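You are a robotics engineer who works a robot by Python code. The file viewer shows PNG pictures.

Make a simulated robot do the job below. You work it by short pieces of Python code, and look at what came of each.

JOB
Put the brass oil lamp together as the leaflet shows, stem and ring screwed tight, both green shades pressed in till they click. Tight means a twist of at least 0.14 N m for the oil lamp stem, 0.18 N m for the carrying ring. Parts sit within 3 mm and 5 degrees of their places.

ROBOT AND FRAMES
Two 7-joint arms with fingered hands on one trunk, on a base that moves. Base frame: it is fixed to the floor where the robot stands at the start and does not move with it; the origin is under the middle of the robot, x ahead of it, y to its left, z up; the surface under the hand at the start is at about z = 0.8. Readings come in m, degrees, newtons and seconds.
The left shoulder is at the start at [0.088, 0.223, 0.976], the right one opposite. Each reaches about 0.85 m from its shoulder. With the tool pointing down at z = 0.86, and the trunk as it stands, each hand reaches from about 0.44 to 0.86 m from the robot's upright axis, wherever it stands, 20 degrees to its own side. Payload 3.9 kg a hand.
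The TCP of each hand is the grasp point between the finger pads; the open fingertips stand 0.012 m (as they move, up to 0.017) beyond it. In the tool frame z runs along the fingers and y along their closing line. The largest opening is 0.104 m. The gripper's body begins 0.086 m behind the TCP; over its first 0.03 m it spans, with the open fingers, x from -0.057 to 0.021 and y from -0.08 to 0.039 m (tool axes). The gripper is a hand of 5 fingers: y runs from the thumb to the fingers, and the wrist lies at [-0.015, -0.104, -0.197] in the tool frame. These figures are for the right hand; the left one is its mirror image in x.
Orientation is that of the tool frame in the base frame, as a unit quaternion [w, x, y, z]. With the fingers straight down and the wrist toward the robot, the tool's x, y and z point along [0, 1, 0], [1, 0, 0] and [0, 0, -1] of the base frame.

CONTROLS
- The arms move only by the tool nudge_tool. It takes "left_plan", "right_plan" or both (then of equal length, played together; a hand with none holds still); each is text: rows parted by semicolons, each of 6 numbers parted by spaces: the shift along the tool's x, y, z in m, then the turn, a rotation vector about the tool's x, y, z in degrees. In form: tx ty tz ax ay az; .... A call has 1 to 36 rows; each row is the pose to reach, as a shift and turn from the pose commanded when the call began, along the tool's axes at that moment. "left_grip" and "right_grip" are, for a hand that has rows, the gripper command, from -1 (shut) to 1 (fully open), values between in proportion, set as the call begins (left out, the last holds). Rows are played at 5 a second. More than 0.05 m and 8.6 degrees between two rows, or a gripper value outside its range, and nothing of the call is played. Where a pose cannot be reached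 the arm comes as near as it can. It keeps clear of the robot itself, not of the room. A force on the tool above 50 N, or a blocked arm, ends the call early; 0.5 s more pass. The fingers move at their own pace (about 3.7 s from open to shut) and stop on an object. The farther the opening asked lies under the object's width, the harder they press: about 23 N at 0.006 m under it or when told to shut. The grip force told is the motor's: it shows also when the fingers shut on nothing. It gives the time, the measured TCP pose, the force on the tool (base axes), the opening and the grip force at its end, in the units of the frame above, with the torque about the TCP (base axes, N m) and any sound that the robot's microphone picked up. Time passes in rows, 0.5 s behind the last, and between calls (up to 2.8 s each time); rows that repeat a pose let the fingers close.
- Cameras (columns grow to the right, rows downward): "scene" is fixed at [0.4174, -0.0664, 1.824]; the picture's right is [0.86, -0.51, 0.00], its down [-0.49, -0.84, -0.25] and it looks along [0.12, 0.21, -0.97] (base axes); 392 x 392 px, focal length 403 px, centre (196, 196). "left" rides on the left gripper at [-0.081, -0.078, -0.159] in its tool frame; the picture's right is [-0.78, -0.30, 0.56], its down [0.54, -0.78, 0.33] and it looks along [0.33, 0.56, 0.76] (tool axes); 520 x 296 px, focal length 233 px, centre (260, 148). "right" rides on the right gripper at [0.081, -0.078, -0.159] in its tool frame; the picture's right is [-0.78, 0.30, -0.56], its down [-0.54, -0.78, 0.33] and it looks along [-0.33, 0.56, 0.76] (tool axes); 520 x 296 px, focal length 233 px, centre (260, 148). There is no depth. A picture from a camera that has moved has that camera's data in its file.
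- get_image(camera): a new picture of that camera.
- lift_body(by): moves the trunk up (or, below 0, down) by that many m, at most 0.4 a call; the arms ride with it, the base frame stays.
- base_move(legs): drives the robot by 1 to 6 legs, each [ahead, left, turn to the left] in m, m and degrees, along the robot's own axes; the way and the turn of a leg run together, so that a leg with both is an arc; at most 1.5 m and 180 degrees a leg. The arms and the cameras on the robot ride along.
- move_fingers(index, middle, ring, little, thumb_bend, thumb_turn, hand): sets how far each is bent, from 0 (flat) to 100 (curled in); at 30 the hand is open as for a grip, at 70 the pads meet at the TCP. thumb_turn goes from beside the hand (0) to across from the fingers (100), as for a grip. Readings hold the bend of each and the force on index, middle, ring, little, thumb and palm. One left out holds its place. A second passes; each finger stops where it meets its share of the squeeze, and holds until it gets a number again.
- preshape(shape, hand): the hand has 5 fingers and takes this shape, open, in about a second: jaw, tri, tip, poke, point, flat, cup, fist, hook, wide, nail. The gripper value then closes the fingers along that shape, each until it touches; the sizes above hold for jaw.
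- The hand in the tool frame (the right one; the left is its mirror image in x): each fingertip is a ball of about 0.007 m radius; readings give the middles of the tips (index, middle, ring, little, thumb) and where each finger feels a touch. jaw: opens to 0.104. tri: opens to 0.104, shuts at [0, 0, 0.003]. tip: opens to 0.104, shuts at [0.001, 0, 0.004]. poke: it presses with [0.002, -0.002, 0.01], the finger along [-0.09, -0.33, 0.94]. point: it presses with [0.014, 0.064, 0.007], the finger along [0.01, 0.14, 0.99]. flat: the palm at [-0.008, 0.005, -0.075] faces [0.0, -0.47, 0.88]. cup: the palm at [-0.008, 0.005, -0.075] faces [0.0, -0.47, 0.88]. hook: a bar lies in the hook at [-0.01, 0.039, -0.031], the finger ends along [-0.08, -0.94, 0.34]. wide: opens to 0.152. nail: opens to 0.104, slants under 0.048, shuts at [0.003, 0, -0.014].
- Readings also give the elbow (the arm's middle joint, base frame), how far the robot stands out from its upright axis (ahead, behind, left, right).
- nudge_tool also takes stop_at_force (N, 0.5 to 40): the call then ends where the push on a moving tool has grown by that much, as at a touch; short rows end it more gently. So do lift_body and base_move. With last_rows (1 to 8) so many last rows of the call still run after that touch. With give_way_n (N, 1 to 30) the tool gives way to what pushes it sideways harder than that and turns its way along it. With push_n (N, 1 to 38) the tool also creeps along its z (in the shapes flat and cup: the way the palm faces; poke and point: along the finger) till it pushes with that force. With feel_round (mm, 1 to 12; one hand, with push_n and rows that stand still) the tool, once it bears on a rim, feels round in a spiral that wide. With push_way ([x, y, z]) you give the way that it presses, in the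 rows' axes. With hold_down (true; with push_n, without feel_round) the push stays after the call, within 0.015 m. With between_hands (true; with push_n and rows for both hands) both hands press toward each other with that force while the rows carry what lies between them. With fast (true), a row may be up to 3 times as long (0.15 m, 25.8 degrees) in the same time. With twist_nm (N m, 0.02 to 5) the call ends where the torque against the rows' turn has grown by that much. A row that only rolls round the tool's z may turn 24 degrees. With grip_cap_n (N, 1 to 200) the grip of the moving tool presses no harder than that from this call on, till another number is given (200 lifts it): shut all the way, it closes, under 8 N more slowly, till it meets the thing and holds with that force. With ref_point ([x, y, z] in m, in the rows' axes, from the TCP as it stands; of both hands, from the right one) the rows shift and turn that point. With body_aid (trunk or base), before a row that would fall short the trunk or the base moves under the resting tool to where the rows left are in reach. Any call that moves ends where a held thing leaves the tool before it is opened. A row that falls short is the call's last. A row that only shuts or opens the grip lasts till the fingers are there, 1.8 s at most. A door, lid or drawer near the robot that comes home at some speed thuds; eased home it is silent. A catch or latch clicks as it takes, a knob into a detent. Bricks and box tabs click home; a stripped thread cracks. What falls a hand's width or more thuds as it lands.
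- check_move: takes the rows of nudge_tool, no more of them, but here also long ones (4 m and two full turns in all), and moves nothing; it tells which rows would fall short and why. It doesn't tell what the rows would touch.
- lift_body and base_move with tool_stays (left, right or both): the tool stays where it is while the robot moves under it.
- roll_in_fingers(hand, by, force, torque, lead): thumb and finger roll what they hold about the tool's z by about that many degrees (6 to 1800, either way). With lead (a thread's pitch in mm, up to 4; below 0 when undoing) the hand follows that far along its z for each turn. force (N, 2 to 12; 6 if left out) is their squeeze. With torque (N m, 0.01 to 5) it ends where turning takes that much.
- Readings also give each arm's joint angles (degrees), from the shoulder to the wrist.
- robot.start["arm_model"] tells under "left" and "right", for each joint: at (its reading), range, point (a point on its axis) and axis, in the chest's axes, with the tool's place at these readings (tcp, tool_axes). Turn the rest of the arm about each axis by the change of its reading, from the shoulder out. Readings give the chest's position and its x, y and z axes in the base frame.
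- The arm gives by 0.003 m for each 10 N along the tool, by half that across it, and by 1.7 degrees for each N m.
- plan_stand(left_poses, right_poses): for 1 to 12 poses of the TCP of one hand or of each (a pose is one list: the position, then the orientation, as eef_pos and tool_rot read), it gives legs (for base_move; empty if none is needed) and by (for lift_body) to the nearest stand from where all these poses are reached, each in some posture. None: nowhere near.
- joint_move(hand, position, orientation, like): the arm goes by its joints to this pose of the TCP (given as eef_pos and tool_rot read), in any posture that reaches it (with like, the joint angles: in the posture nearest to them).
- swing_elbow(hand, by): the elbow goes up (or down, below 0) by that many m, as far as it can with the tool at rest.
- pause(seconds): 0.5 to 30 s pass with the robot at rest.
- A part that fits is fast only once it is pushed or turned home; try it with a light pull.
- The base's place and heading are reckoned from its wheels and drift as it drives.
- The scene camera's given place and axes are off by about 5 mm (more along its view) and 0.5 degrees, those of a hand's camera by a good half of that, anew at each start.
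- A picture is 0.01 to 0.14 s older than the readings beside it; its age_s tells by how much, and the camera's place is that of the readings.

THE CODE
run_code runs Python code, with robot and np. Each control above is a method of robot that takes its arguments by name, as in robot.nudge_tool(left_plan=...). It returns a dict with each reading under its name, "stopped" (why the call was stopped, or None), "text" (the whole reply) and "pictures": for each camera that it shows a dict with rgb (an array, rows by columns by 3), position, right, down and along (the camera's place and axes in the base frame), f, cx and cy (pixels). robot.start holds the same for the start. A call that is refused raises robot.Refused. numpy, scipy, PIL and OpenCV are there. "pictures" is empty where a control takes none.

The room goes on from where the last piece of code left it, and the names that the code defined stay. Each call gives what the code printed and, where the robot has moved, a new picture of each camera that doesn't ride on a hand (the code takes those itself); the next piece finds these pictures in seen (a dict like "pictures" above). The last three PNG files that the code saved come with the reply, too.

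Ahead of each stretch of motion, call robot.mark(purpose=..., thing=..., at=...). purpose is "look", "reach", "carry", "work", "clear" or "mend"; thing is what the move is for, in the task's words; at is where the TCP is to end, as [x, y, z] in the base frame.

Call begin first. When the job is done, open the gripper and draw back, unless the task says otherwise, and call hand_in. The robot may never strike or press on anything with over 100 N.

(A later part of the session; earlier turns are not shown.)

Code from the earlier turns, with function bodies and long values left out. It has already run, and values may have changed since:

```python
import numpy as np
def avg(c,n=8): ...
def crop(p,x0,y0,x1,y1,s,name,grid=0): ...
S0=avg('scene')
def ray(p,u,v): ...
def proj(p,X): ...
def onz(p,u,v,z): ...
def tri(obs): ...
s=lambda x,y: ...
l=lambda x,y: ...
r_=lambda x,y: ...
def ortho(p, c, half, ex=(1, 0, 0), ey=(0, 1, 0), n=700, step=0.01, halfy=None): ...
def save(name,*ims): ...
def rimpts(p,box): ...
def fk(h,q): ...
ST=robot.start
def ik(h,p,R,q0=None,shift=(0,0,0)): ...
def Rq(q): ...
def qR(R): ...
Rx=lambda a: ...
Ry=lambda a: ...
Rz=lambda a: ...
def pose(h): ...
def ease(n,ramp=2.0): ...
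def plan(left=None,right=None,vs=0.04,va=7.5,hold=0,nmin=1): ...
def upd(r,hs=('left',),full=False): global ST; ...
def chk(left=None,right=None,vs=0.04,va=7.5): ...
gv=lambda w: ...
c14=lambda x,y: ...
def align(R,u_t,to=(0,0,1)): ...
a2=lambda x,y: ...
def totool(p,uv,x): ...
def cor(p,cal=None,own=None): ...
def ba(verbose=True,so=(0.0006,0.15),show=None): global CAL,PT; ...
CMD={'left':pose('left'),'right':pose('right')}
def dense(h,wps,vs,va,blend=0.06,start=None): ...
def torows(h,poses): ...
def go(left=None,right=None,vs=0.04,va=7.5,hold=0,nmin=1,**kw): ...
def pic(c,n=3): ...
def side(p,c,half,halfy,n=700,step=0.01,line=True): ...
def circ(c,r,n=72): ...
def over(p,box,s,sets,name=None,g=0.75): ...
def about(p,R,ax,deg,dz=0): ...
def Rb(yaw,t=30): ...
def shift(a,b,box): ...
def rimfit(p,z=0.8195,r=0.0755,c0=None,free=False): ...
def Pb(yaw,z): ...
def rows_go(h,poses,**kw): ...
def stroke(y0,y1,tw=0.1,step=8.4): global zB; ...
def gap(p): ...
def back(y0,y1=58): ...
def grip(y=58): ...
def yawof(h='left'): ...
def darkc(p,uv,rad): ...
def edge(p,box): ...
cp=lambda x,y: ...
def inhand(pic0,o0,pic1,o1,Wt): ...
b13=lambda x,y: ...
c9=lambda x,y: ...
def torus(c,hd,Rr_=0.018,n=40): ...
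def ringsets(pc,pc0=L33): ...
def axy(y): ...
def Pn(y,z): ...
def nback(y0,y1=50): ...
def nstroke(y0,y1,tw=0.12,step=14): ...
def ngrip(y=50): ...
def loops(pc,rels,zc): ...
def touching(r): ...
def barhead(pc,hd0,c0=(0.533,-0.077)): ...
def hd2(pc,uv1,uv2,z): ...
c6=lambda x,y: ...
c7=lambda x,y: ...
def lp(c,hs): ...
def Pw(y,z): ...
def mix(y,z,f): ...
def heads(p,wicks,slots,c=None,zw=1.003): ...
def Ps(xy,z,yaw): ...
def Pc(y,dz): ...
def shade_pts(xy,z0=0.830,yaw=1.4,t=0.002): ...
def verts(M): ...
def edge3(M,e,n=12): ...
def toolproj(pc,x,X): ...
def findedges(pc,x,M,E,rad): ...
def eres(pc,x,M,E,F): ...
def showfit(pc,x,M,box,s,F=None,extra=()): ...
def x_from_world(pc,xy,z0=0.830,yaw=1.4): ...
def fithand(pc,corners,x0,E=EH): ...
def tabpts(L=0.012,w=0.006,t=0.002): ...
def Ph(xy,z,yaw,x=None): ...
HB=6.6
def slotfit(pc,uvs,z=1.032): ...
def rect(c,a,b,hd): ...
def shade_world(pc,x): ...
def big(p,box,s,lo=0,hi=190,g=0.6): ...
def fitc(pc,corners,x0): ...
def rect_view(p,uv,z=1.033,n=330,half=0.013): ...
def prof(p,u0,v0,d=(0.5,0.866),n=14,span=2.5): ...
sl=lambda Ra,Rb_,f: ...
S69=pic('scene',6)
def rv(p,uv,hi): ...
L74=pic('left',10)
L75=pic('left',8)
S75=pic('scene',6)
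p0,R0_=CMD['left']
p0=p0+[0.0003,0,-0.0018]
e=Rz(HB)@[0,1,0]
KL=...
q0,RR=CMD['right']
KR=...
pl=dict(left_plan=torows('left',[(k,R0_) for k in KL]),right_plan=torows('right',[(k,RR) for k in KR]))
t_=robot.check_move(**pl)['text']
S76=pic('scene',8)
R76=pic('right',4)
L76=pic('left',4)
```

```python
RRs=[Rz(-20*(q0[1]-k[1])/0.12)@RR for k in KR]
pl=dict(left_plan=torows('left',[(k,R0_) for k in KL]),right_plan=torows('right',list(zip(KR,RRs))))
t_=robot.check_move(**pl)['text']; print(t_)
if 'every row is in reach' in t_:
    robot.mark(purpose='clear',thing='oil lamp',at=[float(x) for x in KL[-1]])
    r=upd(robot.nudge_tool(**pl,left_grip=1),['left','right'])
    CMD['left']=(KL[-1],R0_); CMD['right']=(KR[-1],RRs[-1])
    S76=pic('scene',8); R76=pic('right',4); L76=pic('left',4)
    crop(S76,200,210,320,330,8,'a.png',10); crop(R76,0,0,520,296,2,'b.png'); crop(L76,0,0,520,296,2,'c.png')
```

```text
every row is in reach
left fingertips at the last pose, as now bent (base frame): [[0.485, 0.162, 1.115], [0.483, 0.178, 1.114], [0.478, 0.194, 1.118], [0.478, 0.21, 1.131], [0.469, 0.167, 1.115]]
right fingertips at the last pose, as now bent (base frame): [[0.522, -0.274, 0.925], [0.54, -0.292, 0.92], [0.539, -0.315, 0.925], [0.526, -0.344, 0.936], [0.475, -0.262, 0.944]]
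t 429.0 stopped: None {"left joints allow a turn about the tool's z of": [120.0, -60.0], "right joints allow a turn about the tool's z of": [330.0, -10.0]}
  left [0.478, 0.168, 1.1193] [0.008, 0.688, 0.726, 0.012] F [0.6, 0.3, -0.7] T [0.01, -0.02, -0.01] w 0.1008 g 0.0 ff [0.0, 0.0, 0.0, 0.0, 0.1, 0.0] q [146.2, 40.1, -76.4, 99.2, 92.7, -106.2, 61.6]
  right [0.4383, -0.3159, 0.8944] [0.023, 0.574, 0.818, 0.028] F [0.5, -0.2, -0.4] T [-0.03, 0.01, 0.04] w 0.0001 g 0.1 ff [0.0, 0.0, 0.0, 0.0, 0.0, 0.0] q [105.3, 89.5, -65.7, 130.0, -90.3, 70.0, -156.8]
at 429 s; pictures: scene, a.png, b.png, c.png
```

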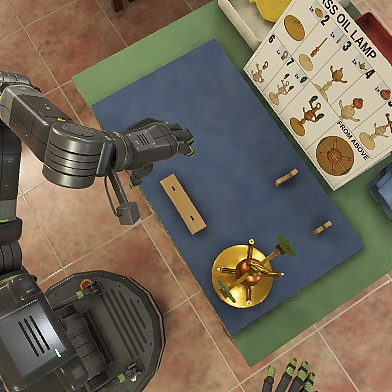

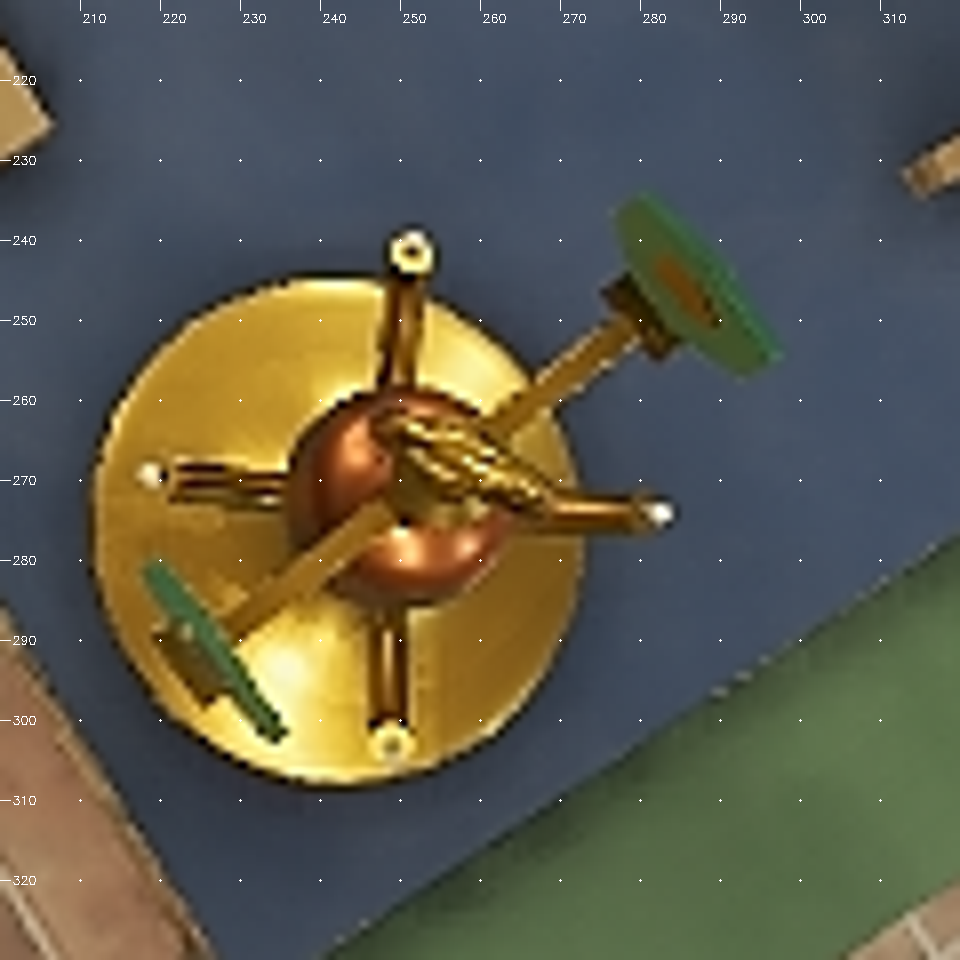

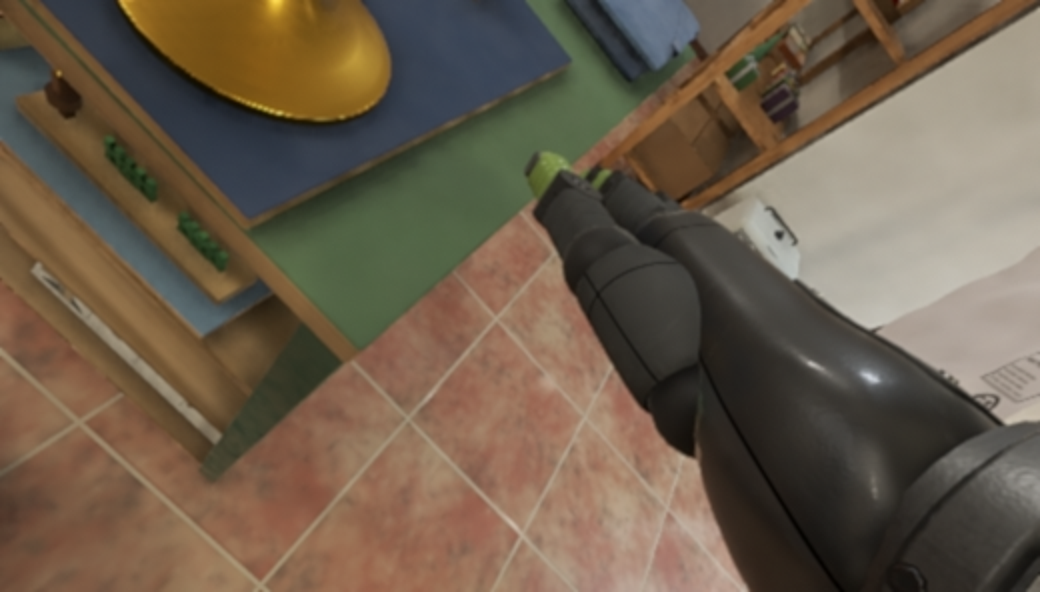

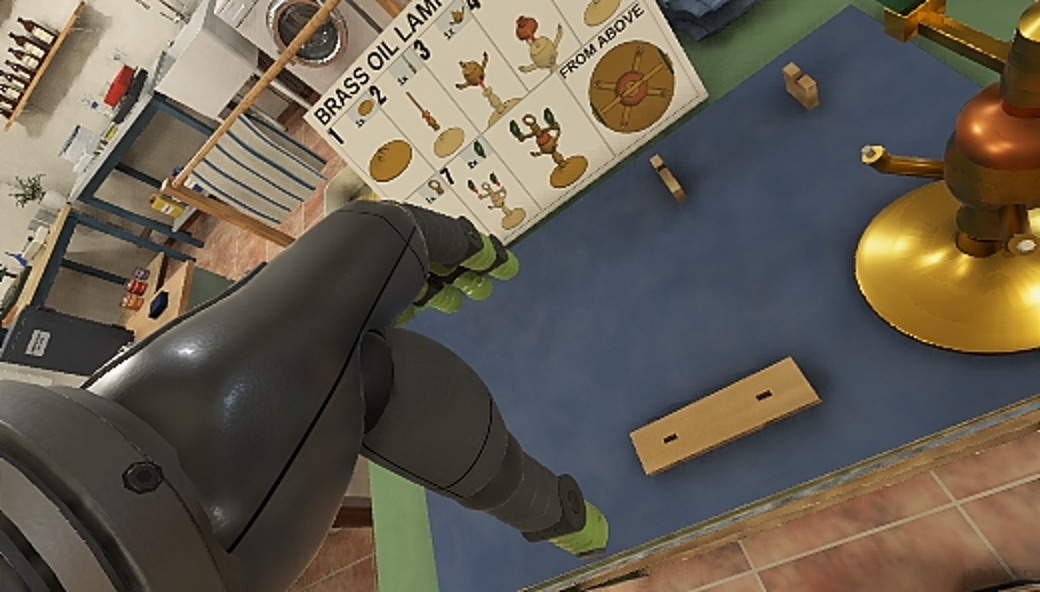

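```python
sets=[np.concatenate([shade_pts(c,1.032,6.5)[0] for c in ((0.6071,-0.0683),(0.4675,-0.0843))])]
over(S76,(205,225,305,315),9,sets,'a.png')
save('b.png',over(S0,(0,0,392,392),2,[],g=1),over(S76,(0,0,392,392),2,[],g=1))
over(L76,(430,0,520,140),7,[],'c.png');
```

```text
at 429 s; pictures: a.png, b.png, c.png
```

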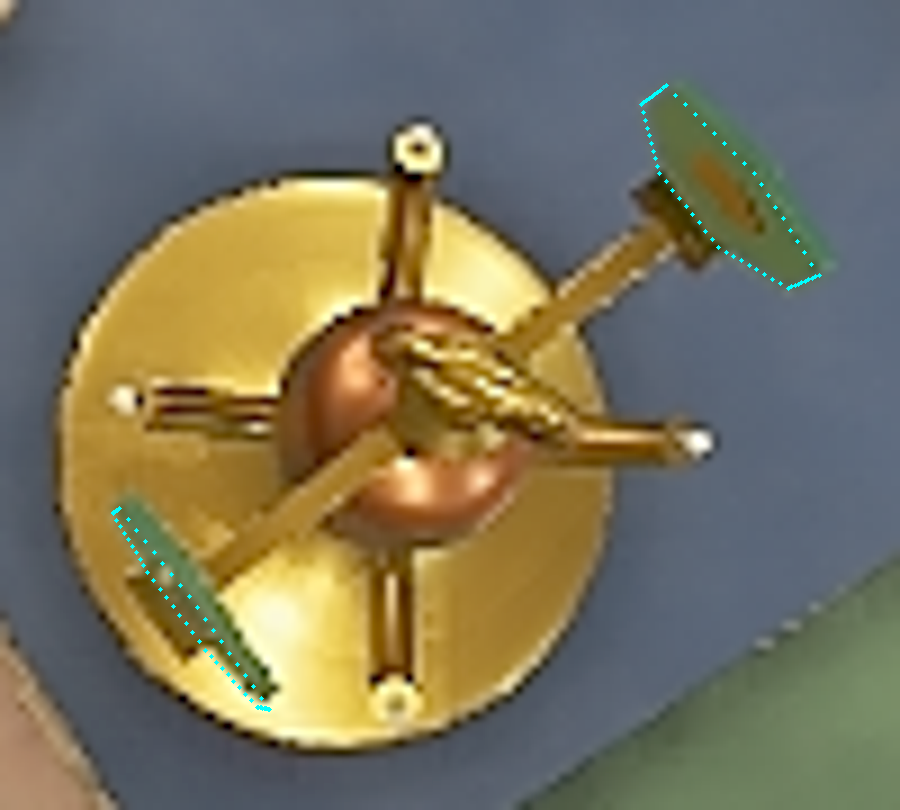

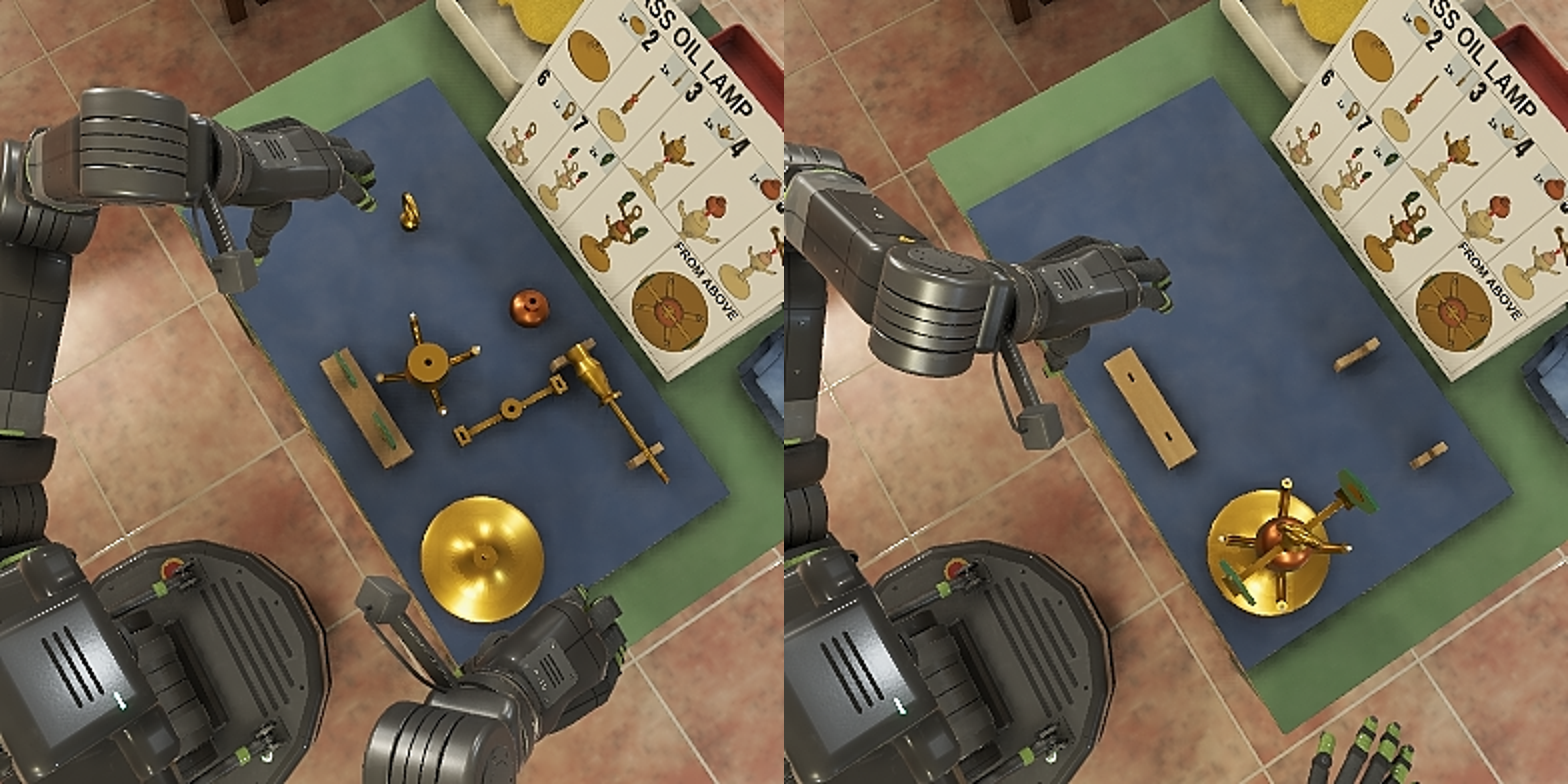

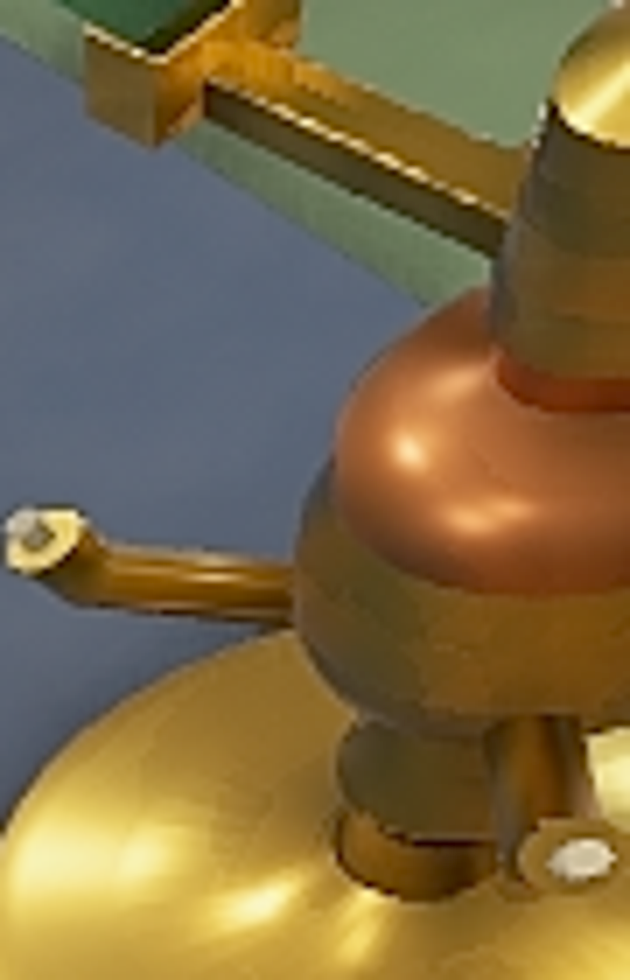

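Request:
hand_in()

```text
Handed in.
```

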